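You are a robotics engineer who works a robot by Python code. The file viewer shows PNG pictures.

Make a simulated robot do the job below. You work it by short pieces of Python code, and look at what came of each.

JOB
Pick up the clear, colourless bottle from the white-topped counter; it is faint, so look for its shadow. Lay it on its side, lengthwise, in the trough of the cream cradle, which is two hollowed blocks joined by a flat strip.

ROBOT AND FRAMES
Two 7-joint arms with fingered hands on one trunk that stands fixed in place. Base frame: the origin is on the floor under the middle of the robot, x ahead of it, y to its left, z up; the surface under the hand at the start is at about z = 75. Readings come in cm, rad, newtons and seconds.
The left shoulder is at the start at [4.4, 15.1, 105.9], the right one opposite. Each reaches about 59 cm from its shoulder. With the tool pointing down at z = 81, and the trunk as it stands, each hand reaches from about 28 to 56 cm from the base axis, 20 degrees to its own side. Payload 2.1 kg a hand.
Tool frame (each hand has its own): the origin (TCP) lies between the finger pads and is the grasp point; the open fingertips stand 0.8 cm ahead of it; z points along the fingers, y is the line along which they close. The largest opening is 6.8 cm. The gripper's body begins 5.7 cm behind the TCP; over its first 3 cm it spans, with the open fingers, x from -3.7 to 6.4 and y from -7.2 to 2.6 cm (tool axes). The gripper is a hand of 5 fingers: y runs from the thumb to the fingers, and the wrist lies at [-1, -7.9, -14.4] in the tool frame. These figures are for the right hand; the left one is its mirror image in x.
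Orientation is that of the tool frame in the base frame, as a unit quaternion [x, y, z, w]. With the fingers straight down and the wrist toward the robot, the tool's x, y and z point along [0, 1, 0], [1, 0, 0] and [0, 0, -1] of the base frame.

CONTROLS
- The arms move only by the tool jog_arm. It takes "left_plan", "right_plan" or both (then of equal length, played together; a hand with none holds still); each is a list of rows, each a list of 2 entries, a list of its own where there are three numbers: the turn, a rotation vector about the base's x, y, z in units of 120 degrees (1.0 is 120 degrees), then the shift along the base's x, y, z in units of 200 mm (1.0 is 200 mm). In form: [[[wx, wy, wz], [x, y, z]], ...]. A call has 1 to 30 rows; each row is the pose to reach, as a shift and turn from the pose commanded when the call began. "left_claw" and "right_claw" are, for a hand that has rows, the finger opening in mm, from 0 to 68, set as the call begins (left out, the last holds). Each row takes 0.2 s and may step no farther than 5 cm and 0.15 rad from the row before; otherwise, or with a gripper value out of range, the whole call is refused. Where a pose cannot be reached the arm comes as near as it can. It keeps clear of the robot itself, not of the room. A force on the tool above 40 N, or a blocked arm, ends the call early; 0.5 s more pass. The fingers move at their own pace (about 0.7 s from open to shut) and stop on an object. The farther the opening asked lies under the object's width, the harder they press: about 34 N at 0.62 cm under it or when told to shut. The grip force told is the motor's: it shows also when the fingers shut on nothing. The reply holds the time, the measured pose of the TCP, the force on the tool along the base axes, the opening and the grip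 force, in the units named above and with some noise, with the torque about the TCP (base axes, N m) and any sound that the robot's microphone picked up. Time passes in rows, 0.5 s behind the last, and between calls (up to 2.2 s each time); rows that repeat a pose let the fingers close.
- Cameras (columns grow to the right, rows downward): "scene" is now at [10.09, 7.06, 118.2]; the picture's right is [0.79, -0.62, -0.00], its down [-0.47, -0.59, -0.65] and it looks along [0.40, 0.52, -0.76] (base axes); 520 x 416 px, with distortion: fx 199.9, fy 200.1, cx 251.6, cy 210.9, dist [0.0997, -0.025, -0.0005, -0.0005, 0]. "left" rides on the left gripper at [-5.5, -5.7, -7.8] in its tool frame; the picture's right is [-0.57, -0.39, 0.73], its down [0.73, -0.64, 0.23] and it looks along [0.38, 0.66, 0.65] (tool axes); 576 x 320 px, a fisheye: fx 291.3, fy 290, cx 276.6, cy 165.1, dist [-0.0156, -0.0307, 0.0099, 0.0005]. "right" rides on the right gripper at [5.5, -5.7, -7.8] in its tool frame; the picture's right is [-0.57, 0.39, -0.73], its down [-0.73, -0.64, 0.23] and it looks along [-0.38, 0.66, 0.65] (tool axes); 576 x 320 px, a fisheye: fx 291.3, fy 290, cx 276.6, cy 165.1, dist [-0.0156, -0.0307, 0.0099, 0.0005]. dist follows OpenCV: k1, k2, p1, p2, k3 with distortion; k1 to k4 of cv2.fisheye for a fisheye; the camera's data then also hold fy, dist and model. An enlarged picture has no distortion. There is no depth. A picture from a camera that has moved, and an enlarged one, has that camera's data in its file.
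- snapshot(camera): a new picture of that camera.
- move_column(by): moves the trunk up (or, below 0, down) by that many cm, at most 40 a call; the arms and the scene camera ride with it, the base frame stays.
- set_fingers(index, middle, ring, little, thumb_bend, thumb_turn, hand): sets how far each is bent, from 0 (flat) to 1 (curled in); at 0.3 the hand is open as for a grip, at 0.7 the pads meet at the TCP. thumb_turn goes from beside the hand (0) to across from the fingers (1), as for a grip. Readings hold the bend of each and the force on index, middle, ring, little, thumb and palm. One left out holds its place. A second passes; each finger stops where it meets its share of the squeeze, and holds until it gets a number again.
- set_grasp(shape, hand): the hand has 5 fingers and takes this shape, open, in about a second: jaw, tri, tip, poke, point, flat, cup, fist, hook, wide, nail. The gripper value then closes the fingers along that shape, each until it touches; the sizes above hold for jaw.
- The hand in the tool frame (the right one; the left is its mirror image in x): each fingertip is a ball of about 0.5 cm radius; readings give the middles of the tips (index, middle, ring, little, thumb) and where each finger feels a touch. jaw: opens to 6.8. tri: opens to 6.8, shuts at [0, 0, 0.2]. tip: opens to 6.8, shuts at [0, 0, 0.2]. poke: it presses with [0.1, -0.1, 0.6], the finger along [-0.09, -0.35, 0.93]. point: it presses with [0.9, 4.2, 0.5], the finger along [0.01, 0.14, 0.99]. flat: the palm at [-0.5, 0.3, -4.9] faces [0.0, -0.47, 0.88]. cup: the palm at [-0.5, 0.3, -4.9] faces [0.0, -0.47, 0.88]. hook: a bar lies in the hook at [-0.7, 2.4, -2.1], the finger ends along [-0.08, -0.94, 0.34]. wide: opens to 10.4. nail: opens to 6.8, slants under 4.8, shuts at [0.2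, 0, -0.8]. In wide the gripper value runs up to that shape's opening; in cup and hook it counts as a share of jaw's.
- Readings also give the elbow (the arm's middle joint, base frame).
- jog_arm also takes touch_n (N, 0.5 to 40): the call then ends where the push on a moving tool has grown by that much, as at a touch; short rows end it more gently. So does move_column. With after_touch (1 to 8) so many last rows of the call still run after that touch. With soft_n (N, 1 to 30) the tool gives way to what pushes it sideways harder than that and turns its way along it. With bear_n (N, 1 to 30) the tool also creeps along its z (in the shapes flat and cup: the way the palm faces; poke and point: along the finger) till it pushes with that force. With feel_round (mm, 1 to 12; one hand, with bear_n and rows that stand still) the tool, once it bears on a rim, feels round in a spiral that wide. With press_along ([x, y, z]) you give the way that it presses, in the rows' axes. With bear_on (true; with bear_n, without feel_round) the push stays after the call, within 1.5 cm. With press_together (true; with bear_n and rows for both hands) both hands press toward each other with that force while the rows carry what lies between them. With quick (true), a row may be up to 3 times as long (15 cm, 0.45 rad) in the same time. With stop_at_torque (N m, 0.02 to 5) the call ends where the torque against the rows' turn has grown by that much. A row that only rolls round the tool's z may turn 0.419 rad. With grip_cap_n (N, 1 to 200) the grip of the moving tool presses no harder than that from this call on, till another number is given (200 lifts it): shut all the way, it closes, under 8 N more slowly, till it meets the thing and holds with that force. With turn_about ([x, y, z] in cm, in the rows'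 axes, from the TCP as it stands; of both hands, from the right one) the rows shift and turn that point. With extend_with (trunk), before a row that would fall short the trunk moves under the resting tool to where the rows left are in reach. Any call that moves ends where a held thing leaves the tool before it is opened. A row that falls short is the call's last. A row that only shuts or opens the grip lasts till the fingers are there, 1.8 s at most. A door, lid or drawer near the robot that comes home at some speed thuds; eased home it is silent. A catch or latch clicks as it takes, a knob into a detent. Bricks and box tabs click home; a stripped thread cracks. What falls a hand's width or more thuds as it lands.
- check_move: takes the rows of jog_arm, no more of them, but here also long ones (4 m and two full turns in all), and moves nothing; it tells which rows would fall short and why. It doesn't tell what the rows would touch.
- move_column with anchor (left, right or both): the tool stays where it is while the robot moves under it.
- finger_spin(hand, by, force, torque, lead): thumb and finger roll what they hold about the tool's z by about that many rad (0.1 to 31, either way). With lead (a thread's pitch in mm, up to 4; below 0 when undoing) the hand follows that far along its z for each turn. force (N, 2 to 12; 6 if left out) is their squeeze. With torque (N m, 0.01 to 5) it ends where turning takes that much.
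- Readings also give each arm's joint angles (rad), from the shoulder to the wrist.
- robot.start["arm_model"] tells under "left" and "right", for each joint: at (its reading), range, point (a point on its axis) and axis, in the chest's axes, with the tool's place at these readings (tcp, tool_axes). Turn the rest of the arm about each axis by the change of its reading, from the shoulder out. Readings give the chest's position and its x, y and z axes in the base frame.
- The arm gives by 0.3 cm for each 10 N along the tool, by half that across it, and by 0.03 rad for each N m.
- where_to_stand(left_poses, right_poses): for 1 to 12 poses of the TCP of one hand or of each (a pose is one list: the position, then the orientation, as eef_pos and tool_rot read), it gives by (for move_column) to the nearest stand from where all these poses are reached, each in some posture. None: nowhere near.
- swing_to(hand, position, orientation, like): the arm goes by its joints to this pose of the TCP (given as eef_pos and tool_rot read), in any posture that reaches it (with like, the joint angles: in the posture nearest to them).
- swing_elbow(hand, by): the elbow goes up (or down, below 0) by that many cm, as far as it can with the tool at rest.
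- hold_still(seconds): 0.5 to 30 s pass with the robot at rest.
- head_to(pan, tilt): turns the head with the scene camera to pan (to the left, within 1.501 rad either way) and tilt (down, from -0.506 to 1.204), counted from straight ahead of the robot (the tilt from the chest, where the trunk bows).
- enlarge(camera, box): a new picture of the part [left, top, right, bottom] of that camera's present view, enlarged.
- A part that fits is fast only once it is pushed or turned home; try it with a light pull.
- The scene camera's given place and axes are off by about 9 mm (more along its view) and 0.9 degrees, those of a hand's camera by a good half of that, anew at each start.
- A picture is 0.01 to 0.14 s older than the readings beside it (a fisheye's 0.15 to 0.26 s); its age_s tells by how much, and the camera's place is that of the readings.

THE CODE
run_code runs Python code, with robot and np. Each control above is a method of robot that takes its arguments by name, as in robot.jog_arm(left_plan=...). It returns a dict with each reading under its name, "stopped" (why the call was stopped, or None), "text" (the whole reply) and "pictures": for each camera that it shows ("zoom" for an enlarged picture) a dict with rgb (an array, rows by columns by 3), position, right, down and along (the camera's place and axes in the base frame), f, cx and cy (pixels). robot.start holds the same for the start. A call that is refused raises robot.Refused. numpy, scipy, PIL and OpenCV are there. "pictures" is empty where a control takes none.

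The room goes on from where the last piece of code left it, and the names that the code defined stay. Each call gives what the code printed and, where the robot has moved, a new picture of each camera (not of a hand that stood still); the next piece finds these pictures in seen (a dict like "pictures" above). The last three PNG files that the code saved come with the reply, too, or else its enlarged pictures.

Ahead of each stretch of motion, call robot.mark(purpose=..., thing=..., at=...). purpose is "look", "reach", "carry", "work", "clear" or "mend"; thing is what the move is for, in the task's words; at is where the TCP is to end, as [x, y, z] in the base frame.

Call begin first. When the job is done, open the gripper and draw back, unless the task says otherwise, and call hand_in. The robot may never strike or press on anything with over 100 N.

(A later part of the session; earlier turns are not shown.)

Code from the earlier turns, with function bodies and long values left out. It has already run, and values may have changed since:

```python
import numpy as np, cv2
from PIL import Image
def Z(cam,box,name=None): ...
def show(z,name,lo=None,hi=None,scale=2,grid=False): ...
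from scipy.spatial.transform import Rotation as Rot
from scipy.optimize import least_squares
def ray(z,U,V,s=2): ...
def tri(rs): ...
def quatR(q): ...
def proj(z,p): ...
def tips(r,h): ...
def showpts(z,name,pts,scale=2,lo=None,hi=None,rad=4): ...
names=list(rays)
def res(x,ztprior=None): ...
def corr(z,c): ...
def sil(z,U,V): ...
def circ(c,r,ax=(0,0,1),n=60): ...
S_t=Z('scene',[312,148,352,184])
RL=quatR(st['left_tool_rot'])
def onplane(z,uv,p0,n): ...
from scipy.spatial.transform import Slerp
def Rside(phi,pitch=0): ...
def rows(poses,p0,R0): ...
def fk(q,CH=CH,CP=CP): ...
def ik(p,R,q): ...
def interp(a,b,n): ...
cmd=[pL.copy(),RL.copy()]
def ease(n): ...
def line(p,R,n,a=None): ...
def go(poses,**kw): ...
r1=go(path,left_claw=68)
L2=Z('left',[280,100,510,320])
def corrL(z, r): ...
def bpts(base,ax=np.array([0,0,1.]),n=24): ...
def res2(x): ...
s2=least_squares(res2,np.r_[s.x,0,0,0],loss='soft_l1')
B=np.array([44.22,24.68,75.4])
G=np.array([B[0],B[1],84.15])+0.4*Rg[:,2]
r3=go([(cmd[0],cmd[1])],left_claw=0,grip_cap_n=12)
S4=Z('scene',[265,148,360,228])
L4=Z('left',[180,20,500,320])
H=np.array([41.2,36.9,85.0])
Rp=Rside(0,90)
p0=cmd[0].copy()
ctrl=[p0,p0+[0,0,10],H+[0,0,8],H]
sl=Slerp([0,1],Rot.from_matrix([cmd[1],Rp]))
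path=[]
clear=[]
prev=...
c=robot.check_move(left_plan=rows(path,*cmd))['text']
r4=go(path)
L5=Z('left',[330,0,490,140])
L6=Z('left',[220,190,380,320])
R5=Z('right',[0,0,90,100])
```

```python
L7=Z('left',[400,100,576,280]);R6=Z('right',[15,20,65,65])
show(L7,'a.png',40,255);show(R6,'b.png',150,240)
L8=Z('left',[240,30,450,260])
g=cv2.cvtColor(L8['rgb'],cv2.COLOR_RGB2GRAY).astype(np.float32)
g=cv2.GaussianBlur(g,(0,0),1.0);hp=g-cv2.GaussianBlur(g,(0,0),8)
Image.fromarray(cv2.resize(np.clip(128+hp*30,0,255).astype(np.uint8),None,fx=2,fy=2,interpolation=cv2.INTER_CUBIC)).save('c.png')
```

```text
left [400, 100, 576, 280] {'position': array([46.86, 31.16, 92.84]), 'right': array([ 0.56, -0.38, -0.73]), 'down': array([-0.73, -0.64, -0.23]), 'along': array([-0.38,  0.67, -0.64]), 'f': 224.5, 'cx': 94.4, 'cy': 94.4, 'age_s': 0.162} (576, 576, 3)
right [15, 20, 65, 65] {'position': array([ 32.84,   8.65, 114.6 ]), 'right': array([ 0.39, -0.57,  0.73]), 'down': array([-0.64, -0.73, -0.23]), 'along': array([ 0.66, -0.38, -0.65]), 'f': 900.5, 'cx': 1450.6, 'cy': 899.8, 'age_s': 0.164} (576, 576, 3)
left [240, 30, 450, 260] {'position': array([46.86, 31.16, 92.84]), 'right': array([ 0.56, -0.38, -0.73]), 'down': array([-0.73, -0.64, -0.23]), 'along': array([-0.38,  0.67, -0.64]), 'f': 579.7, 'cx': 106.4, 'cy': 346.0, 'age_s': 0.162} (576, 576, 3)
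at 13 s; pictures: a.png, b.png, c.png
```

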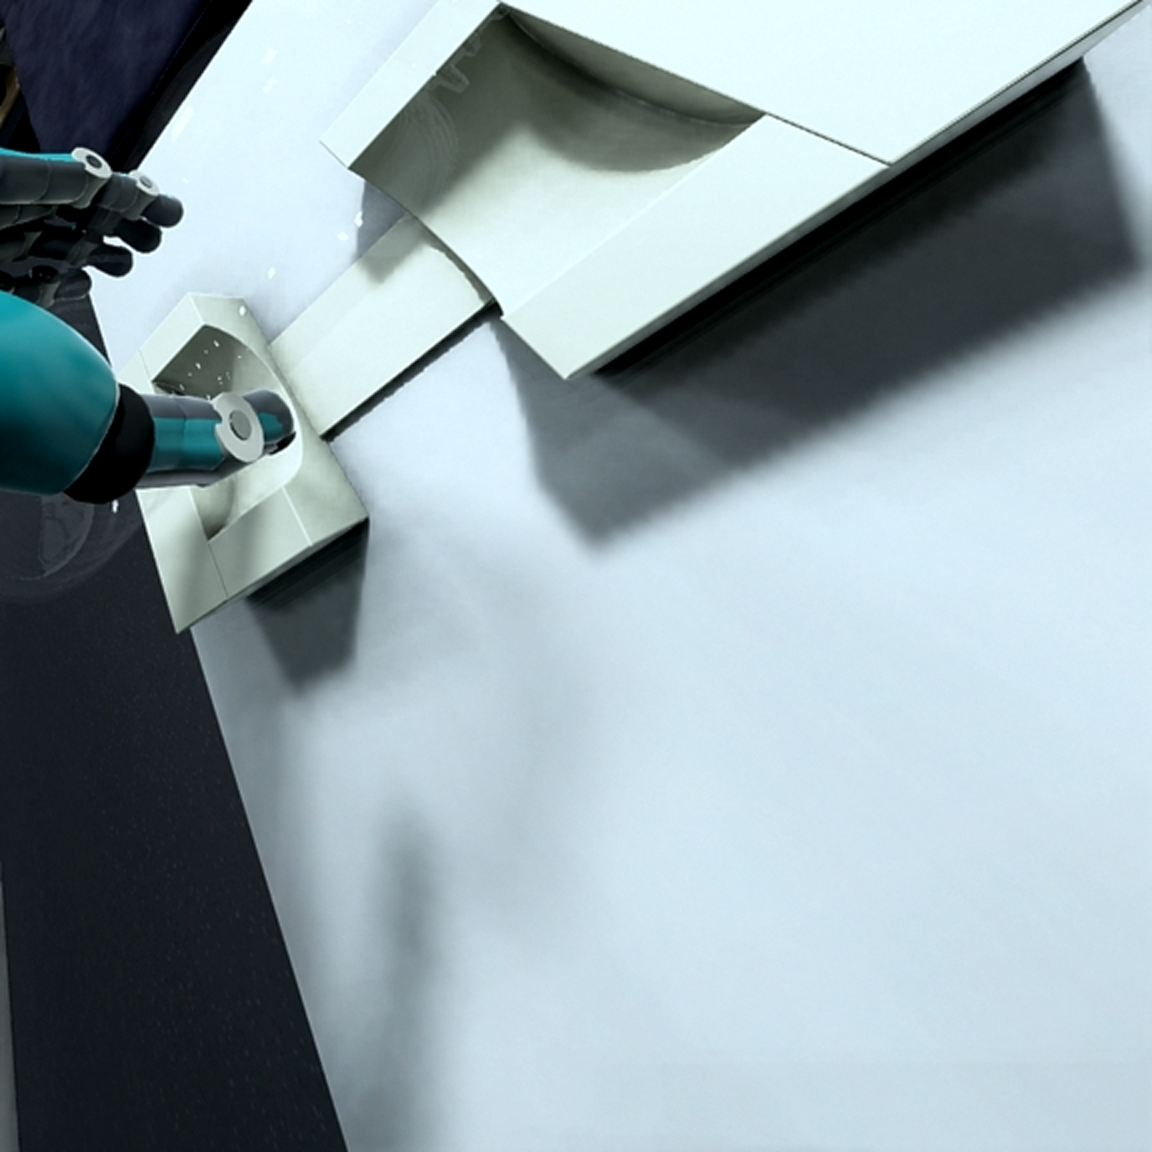

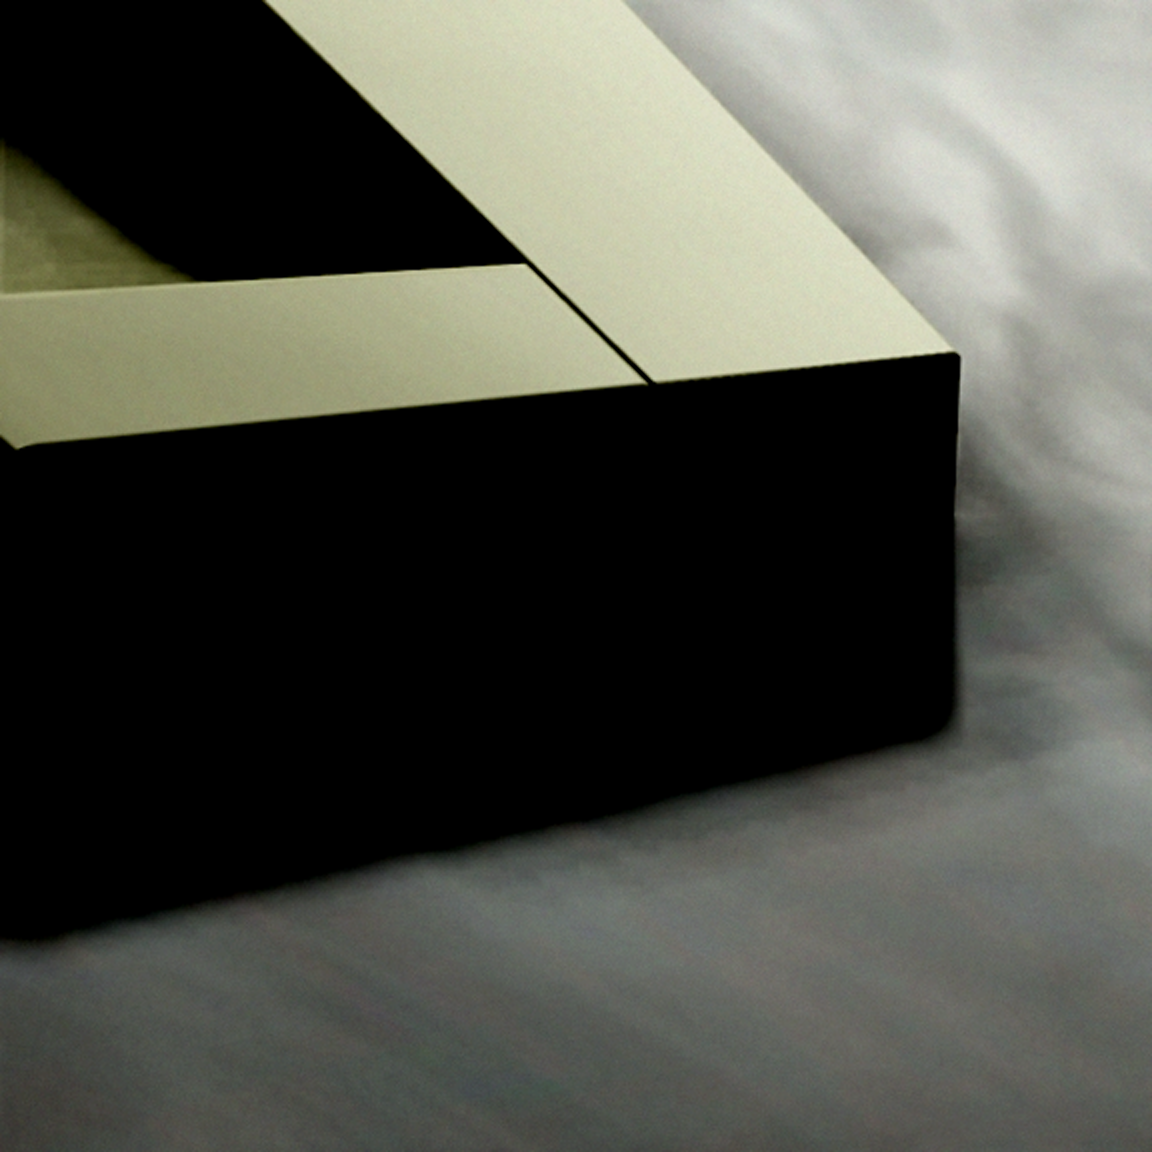

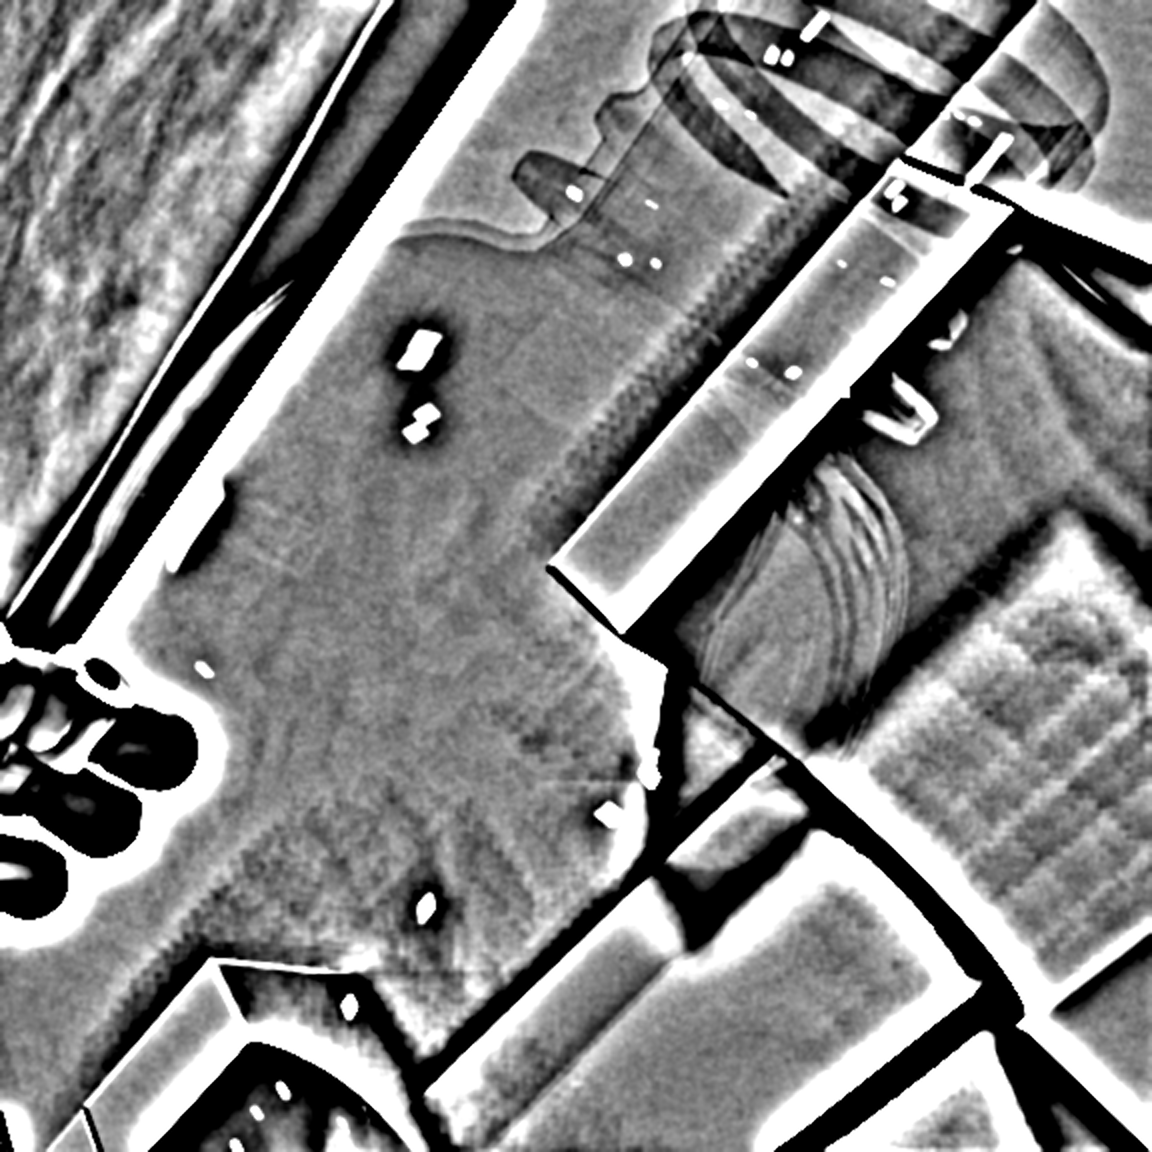

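```python
L9=Z('left',[190,300,350,320]);R7=Z('right',[0,0,55,40])
show(L9,'a.png',0,160);show(R7,'b.png',150,240)
```

```text
left [190, 300, 350, 320] {'position': array([46.86, 31.16, 92.84]), 'right': array([ 0.56, -0.38, -0.73]), 'down': array([-0.73, -0.64, -0.23]), 'along': array([-0.38,  0.67, -0.64]), 'f': 907.7, 'cx': 313.2, 'cy': -222.8, 'age_s': 0.162} (576, 576, 3)
right [0, 0, 55, 40] {'position': array([ 32.84,   8.65, 114.6 ]), 'right': array([ 0.39, -0.57,  0.73]), 'down': array([-0.64, -0.73, -0.23]), 'along': array([ 0.66, -0.38, -0.65]), 'f': 377.9, 'cx': 810.2, 'cy': 810.2, 'age_s': 0.164} (576, 576, 3)
at 13 s; pictures: a.png, b.png
```

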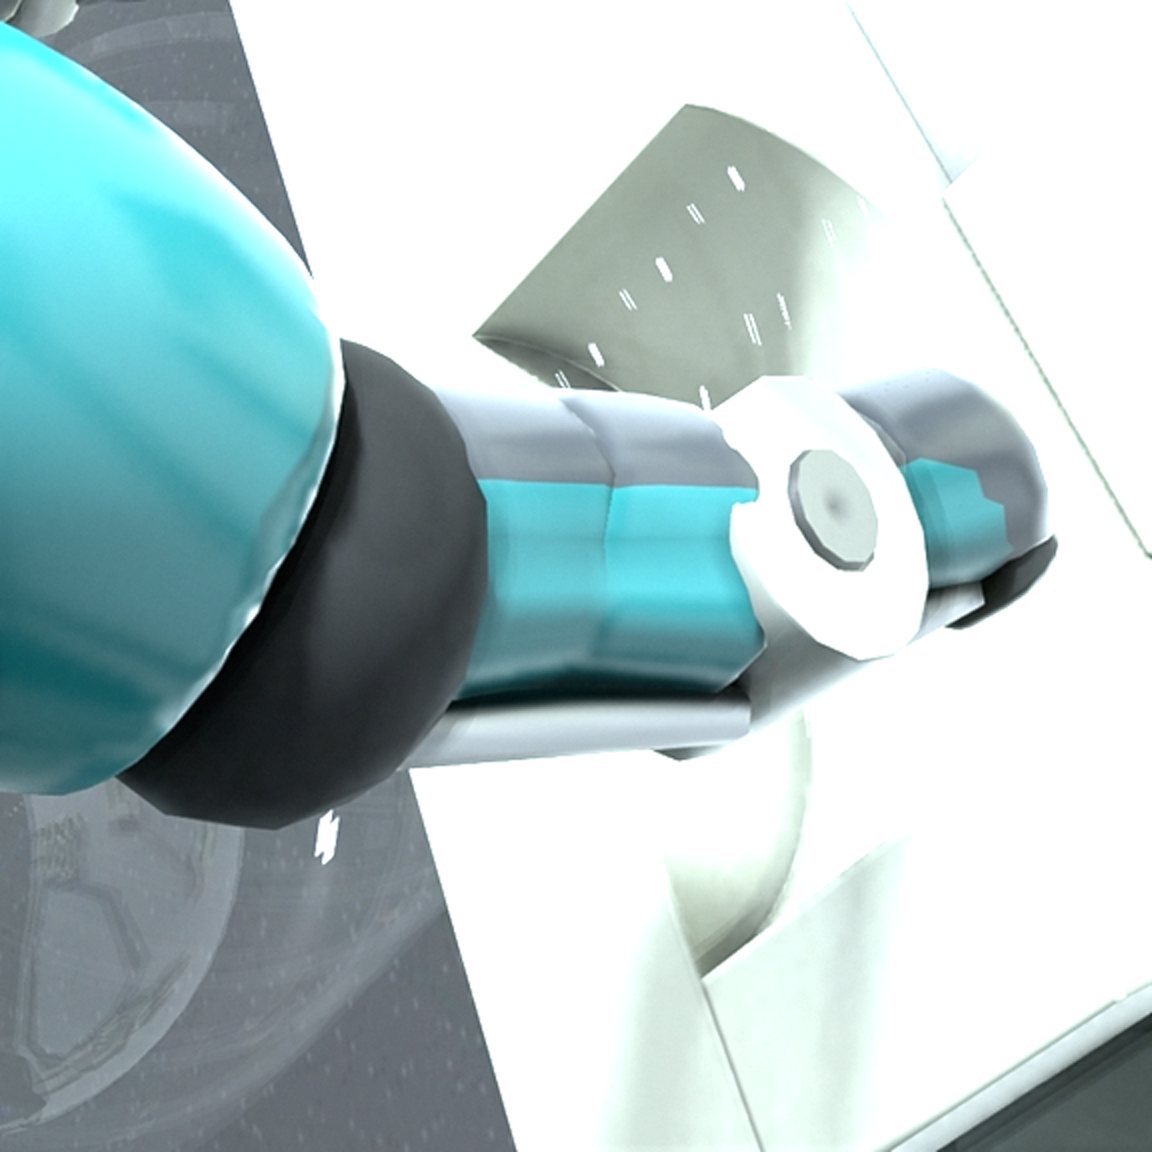

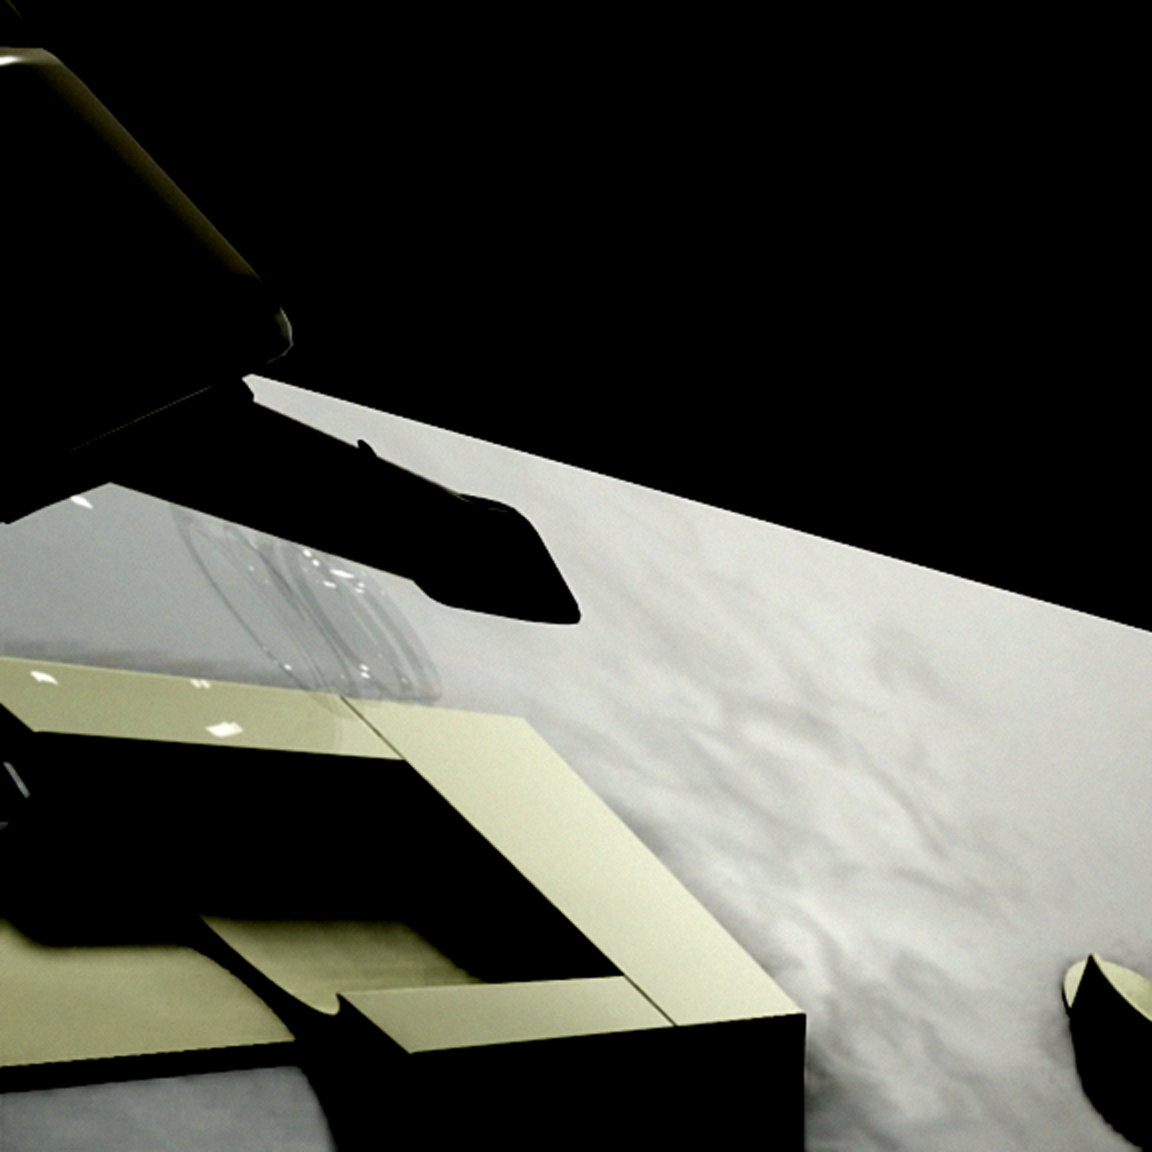

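```python
T4=quatR(r4['left_tool_rot'])@RL.T
ex4=[(k,ray(L5,*uv)) for k,uv in dict(A1=(811,243),A4=(127,1034),A5=(205,1108),A7=(622,654)).items()]+[(k,ray(L6,*uv)) for k,uv in dict(B4=(395,346),B5=(456,472),B7=(244,705)).items()]+[(k,ray(L7,*uv)) for k,uv in dict(A8=(766,113),A6=(501,317),A3=(565,378),B2=(177,632),B8=(208,540),B3=(310,545)).items()]
def res3(x):
    out=list(res2(x[:-3]));C=x[:18].reshape(3,6);Pp=dict(zip(names,x[18:-8].reshape(-1,3)));e=x[-3:]
    for k,(o,d) in ex4:
        v=Pp[k]-o-T4@C[1,:3]-e;v/=np.linalg.norm(v)
        out+=list((v-T4@Rot.from_rotvec(C[1,3:]).as_matrix()@T4.T@d)/0.0025)
    return np.r_[out,e/0.07]
s3=least_squares(res3,np.r_[s2.x,0,0,0],loss='soft_l1')
CC=s3.x[:18].reshape(3,6);P=dict(zip(names,s3.x[18:-8].reshape(-1,3)));ZT=s3.x[-7]
print(s3.cost,s3.x[-8:],{k:tuple(v.round(2).tolist()) for k,v in P.items() if k[0] in 'ABr'});print(CC[:,:3],np.degrees(CC[:,3:]))
# standing bottle: rim and flange from earlier views
print('flange',tri([ray(corrL(L2,r1),615,336),ray(corr(S_t,'S'),393,400)]),'rim',tri([ray(corrL(L2,r1),725,233),ray(corr(S_t,'S'),450,226)]))
B=tri([ray(corrL(L2,r1),615,336),ray(corr(S_t,'S'),393,400)])[0];B[2]=ZT
L2c=corrL(L2,r1)
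print('flange',sil(L2c,514,264),sil(L2c,716,408),'rim',sil(L2c,648,182),sil(L2c,803,284),'body',sil(L2c,592,630),sil(L2c,301,368),sil(L2c,420,752),sil(L2c,700,480),sil(L2c,680,545))
```

```text
18.11471978837647 [78.63 75.04 -0.    0.09  0.01 -0.02 -0.05  0.01] {'A1': (55.26, 41.81, 78.63), 'A2': (55.23, 32.27, 78.63), 'A3': (44.86, 32.31, 78.64), 'A4': (44.83, 41.86, 78.64), 'A5': (44.85, 40.19, 78.64), 'A6': (44.84, 33.98, 78.63), 'A7': (51.2, 40.19, 78.63), 'A8': (51.21, 34.0, 78.63), 'A3b': (44.82, 32.3, 75.05), 'A4b': (44.8, 41.83, 75.04), 'B1': (28.83, 41.82, 78.63), 'B2': (28.85, 32.35, 78.63), 'B3': (36.15, 32.31, 78.64), 'B4': (36.19, 41.87, 78.63), 'B5': (36.17, 40.2, 78.63), 'B6': (36.15, 33.97, 78.63), 'B7': (32.02, 40.21, 78.64), 'B8': (32.03, 34.0, 78.63), 'B2b': (28.87, 32.34, 75.04), 'B1b': (28.81, 41.85, 75.03), 'ring': (44.48, 24.75, 75.05)}
[[-1.05 -0.69 -0.27]
 [ 0.45 -0.26 -0.48]
 [ 0.22  0.06 -0.33]] [[ 0.09  0.21 -0.73]
 [ 0.21  0.15 -0.38]
 [ 0.29 -0.52 -0.38]]
flange (array([44.48, 24.65, 90.74]), [0.04, 0.04]) rim (array([44.5 , 24.67, 92.67]), [0.02, 0.02])
flange (-1.69, np.float64(15.62)) (1.57, np.float64(15.72)) rim (-1.2, np.float64(17.6)) (1.09, np.float64(17.61)) body (2.77, np.float64(12.31)) (-2.91, np.float64(12.24)) (2.69, np.float64(8.98)) (2.13, np.float64(14.85)) (2.59, np.float64(14.02))
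at 13 s; pictures: none, as the robot has not moved
```

```python
e4=s3.x[-3:]
def cL(z,r=r4,e=e4):
    z=corrL(z,r);z['position']=z['position']+e;return z
L5c,L6c,L7c,L8c,L9c=[cL(z) for z in(L5,L6,L7,L8,L9)];R7c=corr(R7,'R');R5c=corr(R5,'R')
LB=17.62
def axis(x):
    a=np.array([np.cos(x[4])*np.cos(x[3]),np.cos(x[4])*np.sin(x[3]),np.sin(x[4])]);return x[:3]-a*LB/2,a
def ll(rayy,b,a):
    o,d=rayy;n=np.cross(d,a);dist=abs((b-o)@n)/np.linalg.norm(n)
    t=np.linalg.lstsq(np.c_[d,-a],b-o,rcond=None)[0];return dist,t[1]
def circres(rayy,b,a,h,r):
    o,d=rayy;pts=np.array(circ(b+a*h,r,a,720));return np.linalg.norm(np.cross(pts-o,d),axis=1).min()
rim=[ray(L5c,*uv) for uv in[(345,350),(375,329),(415,321),(470,331),(540,362),(600,397),(650,432),(695,480),(718,525)]]
rimR=[ray(R7c,*uv) for uv in[(385,590),(420,645),(440,690)]]
fl=[ray(L8c,513,176),ray(L8c,935,422)]
body=[ray(L9c,447,908),ray(L6c,900,585),ray(L6c,1130,385),ray(R5c,100,641)]
def fb(x):
    b,a=axis(x);out=[circres(q,b,a,LB-0.03,x[5])/0.02 for q in rim]+[circres(q,b,a,LB-0.03,x[5])/0.1 for q in rimR]
    for q in fl:
        d,h=ll(q,b,a);out+=[(d-1.63)/0.03,(h-15.67)/0.05]
    for q in body: out.append((ll(q,b,a)[0]-2.79)/0.06)
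    out.append((x[5]-1.2)/0.05)
    out.append((x[1]-36.75)/0.15)
    return np.array(out)
sb=least_squares(fb,[41.3,36.75,85.4,0,0.03,1.2],loss='soft_l1',diff_step=None,x_scale=[1,1,1,.1,.1,1])
b_,a_=axis(sb.x);print(sb.x[:3],np.degrees(sb.x[3:5]),sb.x[5],sb.fun,b_,b_+a_*LB)
prof=[(0,2.0),(0.35,2.5),(1,2.78),(7,2.78),(12.4,2.8),(14,2.6),(15.67,1.63),(17.6,1.2)]
showpts(L8c,'a.png',bpts(b_,a_,60),rad=2,lo=40,hi=255);showpts(L9c,'b.png',bpts(b_,a_,60),rad=2,lo=0,hi=200);showpts(R5c,'c.png',bpts(b_,a_,40),rad=1)
```

```text
[41.14 36.93 85.21] [2.61 1.45] 1.2111767131780773 [ 0.31  0.48  0.65  0.64  0.14  0.36  0.08  0.18  0.23  0.69  0.25  0.25
 -1.12 -1.33 -0.05  1.49 -0.86 -0.19  1.5  -0.1   0.22  1.18] [32.34 36.53 84.99] [49.93 37.33 85.43]
at 13 s; pictures: a.png, b.png, c.png
```

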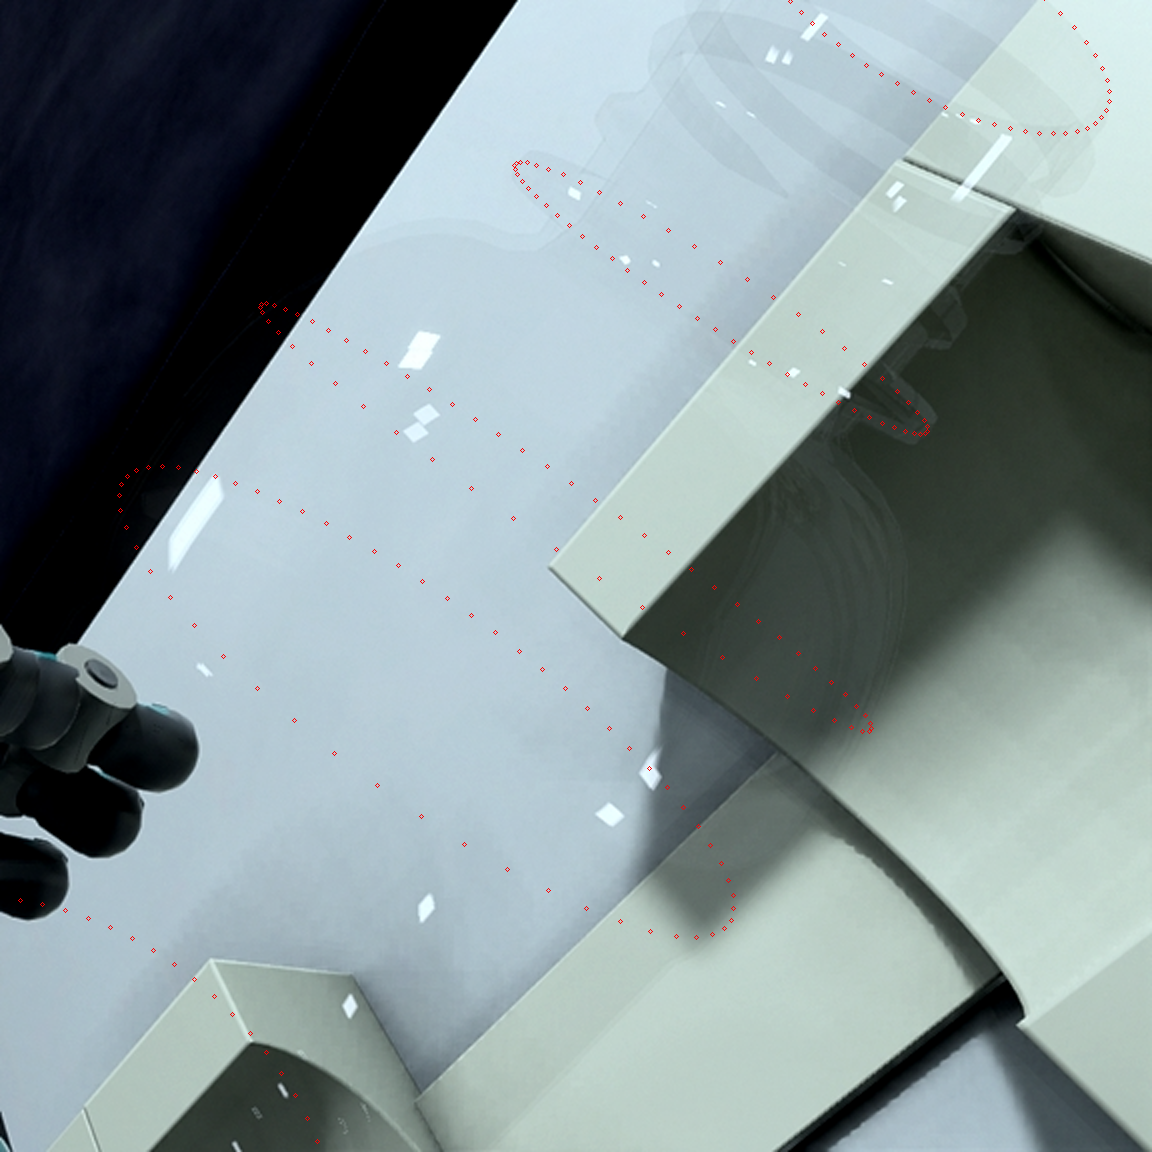

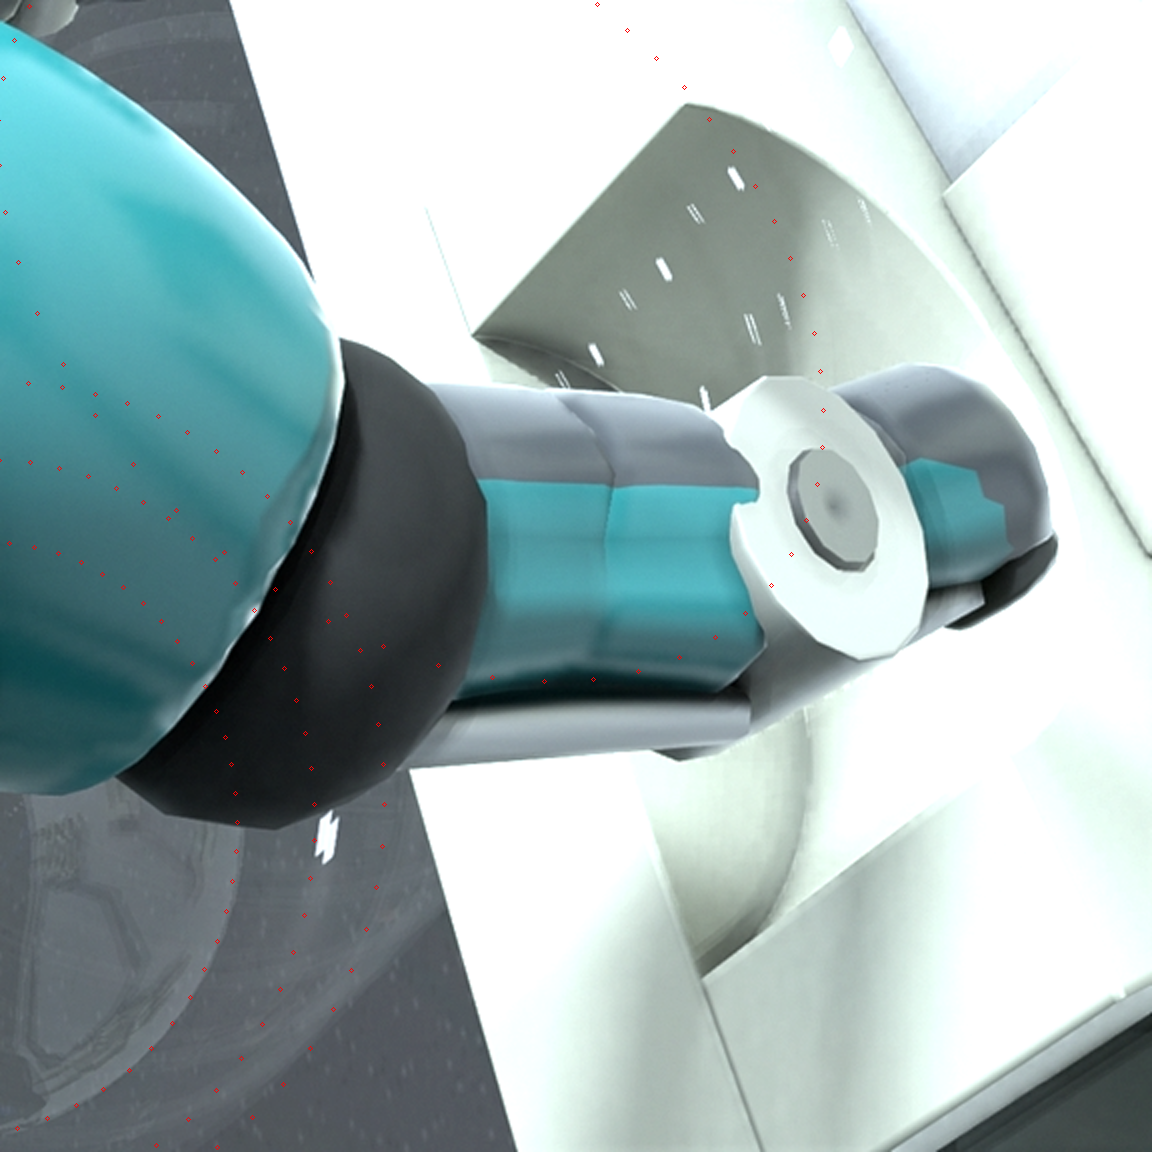

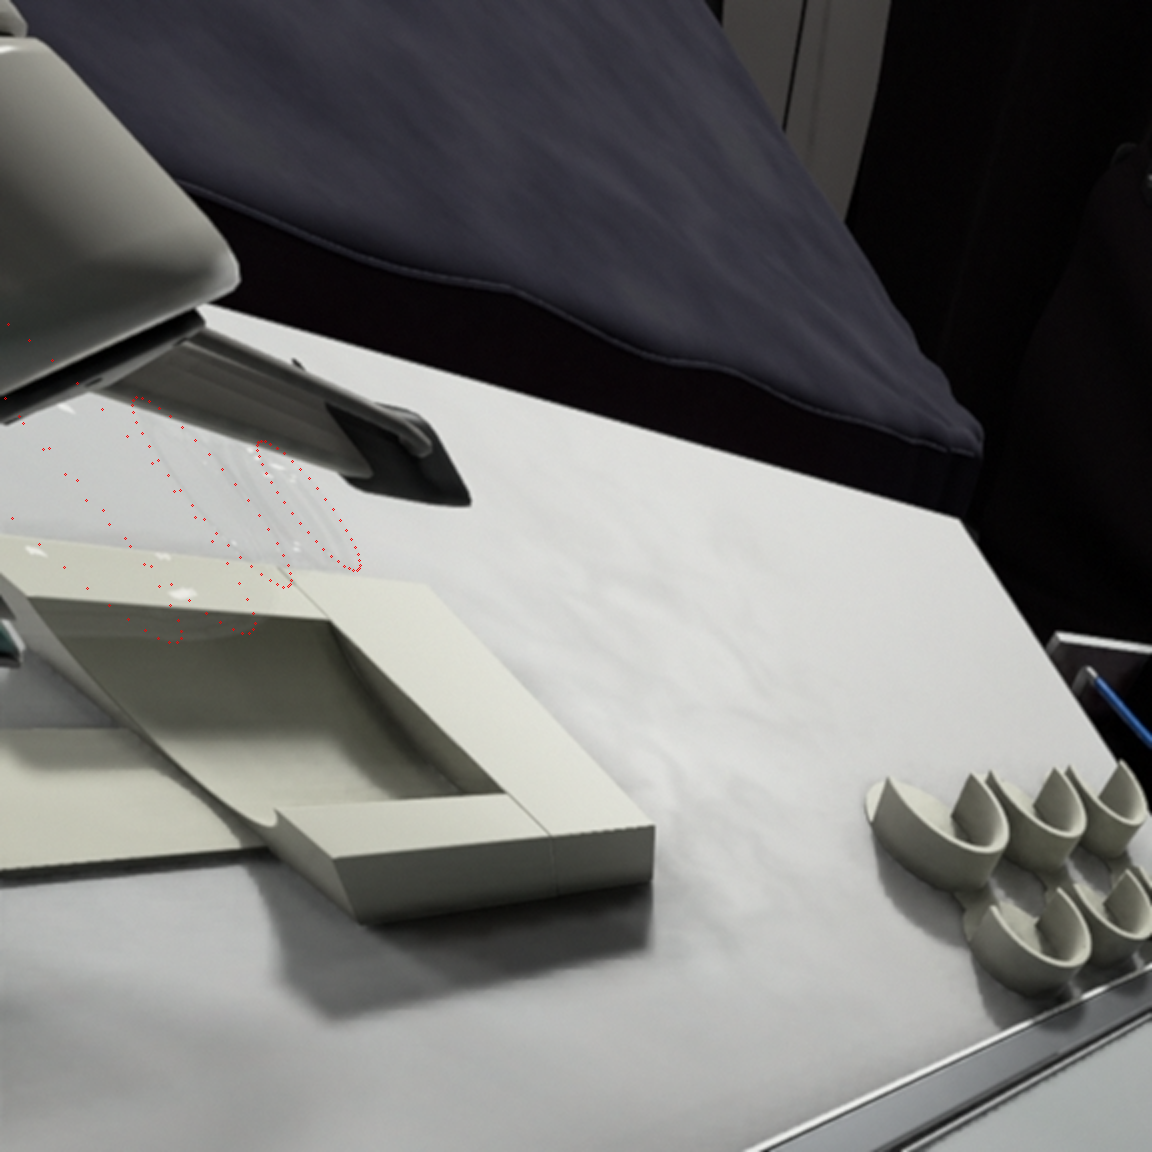

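```python
dR=Rot.from_euler('y',1.4,degrees=True).as_matrix()@Rot.from_euler('z',-2.5,degrees=True).as_matrix()
Rf=dR@cmd[1];pa=cmd[0].copy();sl=Slerp([0,1],Rot.from_matrix([cmd[1],Rf]))
dz=list(np.arange(1,13)*0.5)+[6.35,6.65,6.9,7.1,7.3]
path=[]
for d in dz:
    u=min(1,d/3.0);u=3*u*u-2*u**3
    path.append((pa+np.array([0.47*u,0.2*u,-d]),sl(u).as_matrix()))
print(robot.check_move(left_plan=rows(path,*cmd))['text'])
robot.mark(purpose='carry',thing='clear bottle',at=[41.67,37.1,78.1])
r5=go(path,touch_n=3)
print(r5['stopped'])
```

```text
every row is in reach
left fingertips at the last pose, as now bent (base frame): [[42.2, 39.8, 77.5], [41.1, 39.8, 77.6], [40.0, 39.9, 77.8], [38.9, 39.8, 78.6], [41.6, 34.1, 77.6]]
t: 16.7
left_eef_pos: [41.71, 37.07, 78.4]
left_tool_rot: [0.022, 1.0, 0.001, -0.014]
left_force: [-0.3, -1.0, 0.5]
left_moment: [0.03, 0.07, 0.03]
left_grip_width: 4.9
left_gripper_force: 12.3
left_shape: jaw
left_bend: [0.42, 0.42, 0.42, 0.44, 0.41, 0.99]
left_finger forces: [5.9, 2.8, 1.5, 2.6, 11.5, 0.0]
left_fingertips: [[-0.47, 2.84, 0.33], [0.73, 2.83, 0.16], [1.84, 2.92, -0.03], [2.75, 2.75, -0.73], [-0.02, -2.87, 0.19]]
left_touch: [[-0.52, 2.55, 0.01], [0.67, 2.56, 0.24], [1.78, 2.62, 0.02], [2.84, 2.32, -1.59], [0.0, -2.68, -0.26]]
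left_joint angles: [0.922, 0.342, 0.089, 0.813, -0.45, -1.463, 1.225]
left_elbow: [20.89, 22.61, 93.44]
left joints allow a turn about the tool's z of: [1.92, -0.175]
trunk travel left (down, up): [-30.0, 60.4]
chest position: [2.96, 0.14, 106.03]
chest axes: [[0.9936, -0.0001, -0.1127], [0.0, 1.0, -0.0013], [0.1127, 0.0013, 0.9936]]
head pan, tilt: [0.906, 0.853]
stopped in row 16 (left hand): the force on the tool changed by as much as was asked; the commanded pose now lies on the row's line, as far along as the tool got
stopped in row 16 (left hand): the force on the tool changed by as much as was asked; the commanded pose now lies on the row's line, as far along as the tool got
at 17 s; pictures: scene, left
```

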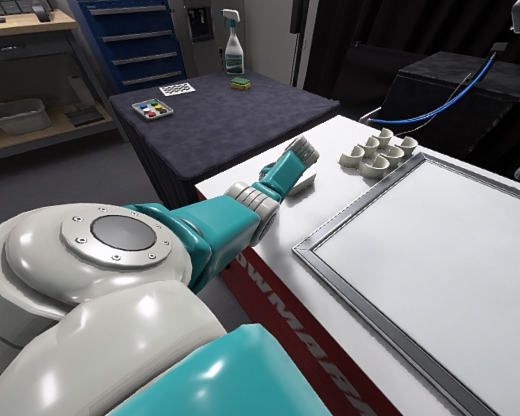

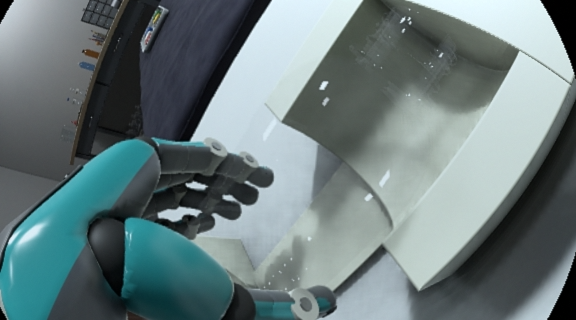

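```python
R4=quatR(r4['left_tool_rot']);R5m=quatR(r5['left_tool_rot'])
b5=np.array(r5['left_eef_pos'])+R5m@R4.T@(b_-np.array(r4['left_eef_pos']));a5=R5m@R4.T@a_
print(b5,b5+a5*LB)
La=Z('left',[300,0,480,150]);Lb2=Z('left',[190,300,390,320]);Ra=Z('right',[0,0,70,70])
cr=[P[k] for k in P if k[0] in 'AB']
showpts(cL(La,r5),'a.png',bpts(b5,a5,40)+cr,rad=2,lo=30,hi=230);showpts(cL(Lb2,r5),'b.png',bpts(b5,a5,40)+cr,rad=2);show(Ra,'c.png',0,220)
```

```text
[32.86 37.25 78.52] [50.48 37.28 78.54]
left [300, 0, 480, 150] {'position': array([47.21, 30.92, 86.02]), 'right': array([ 0.53, -0.41, -0.74]), 'down': array([-0.77, -0.61, -0.21]), 'along': array([-0.36,  0.68, -0.64]), 'f': 602.6, 'cx': -48.7, 'cy': 558.1, 'age_s': 0.193} (576, 576, 3)
left [190, 300, 390, 320] {'position': array([47.21, 30.92, 86.02]), 'right': array([ 0.53, -0.41, -0.74]), 'down': array([-0.77, -0.61, -0.21]), 'along': array([-0.36,  0.68, -0.64]), 'f': 710.1, 'cx': 245.0, 'cy': -118.5, 'age_s': 0.193} (576, 576, 3)
right [0, 0, 70, 70] {'position': array([ 32.84,   8.66, 114.59]), 'right': array([ 0.39, -0.57,  0.73]), 'down': array([-0.64, -0.73, -0.23]), 'along': array([ 0.66, -0.38, -0.65]), 'f': 335.9, 'cx': 720.2, 'cy': 720.2, 'age_s': 0.162} (576, 576, 3)
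at 17 s; pictures: a.png, b.png, c.png
```

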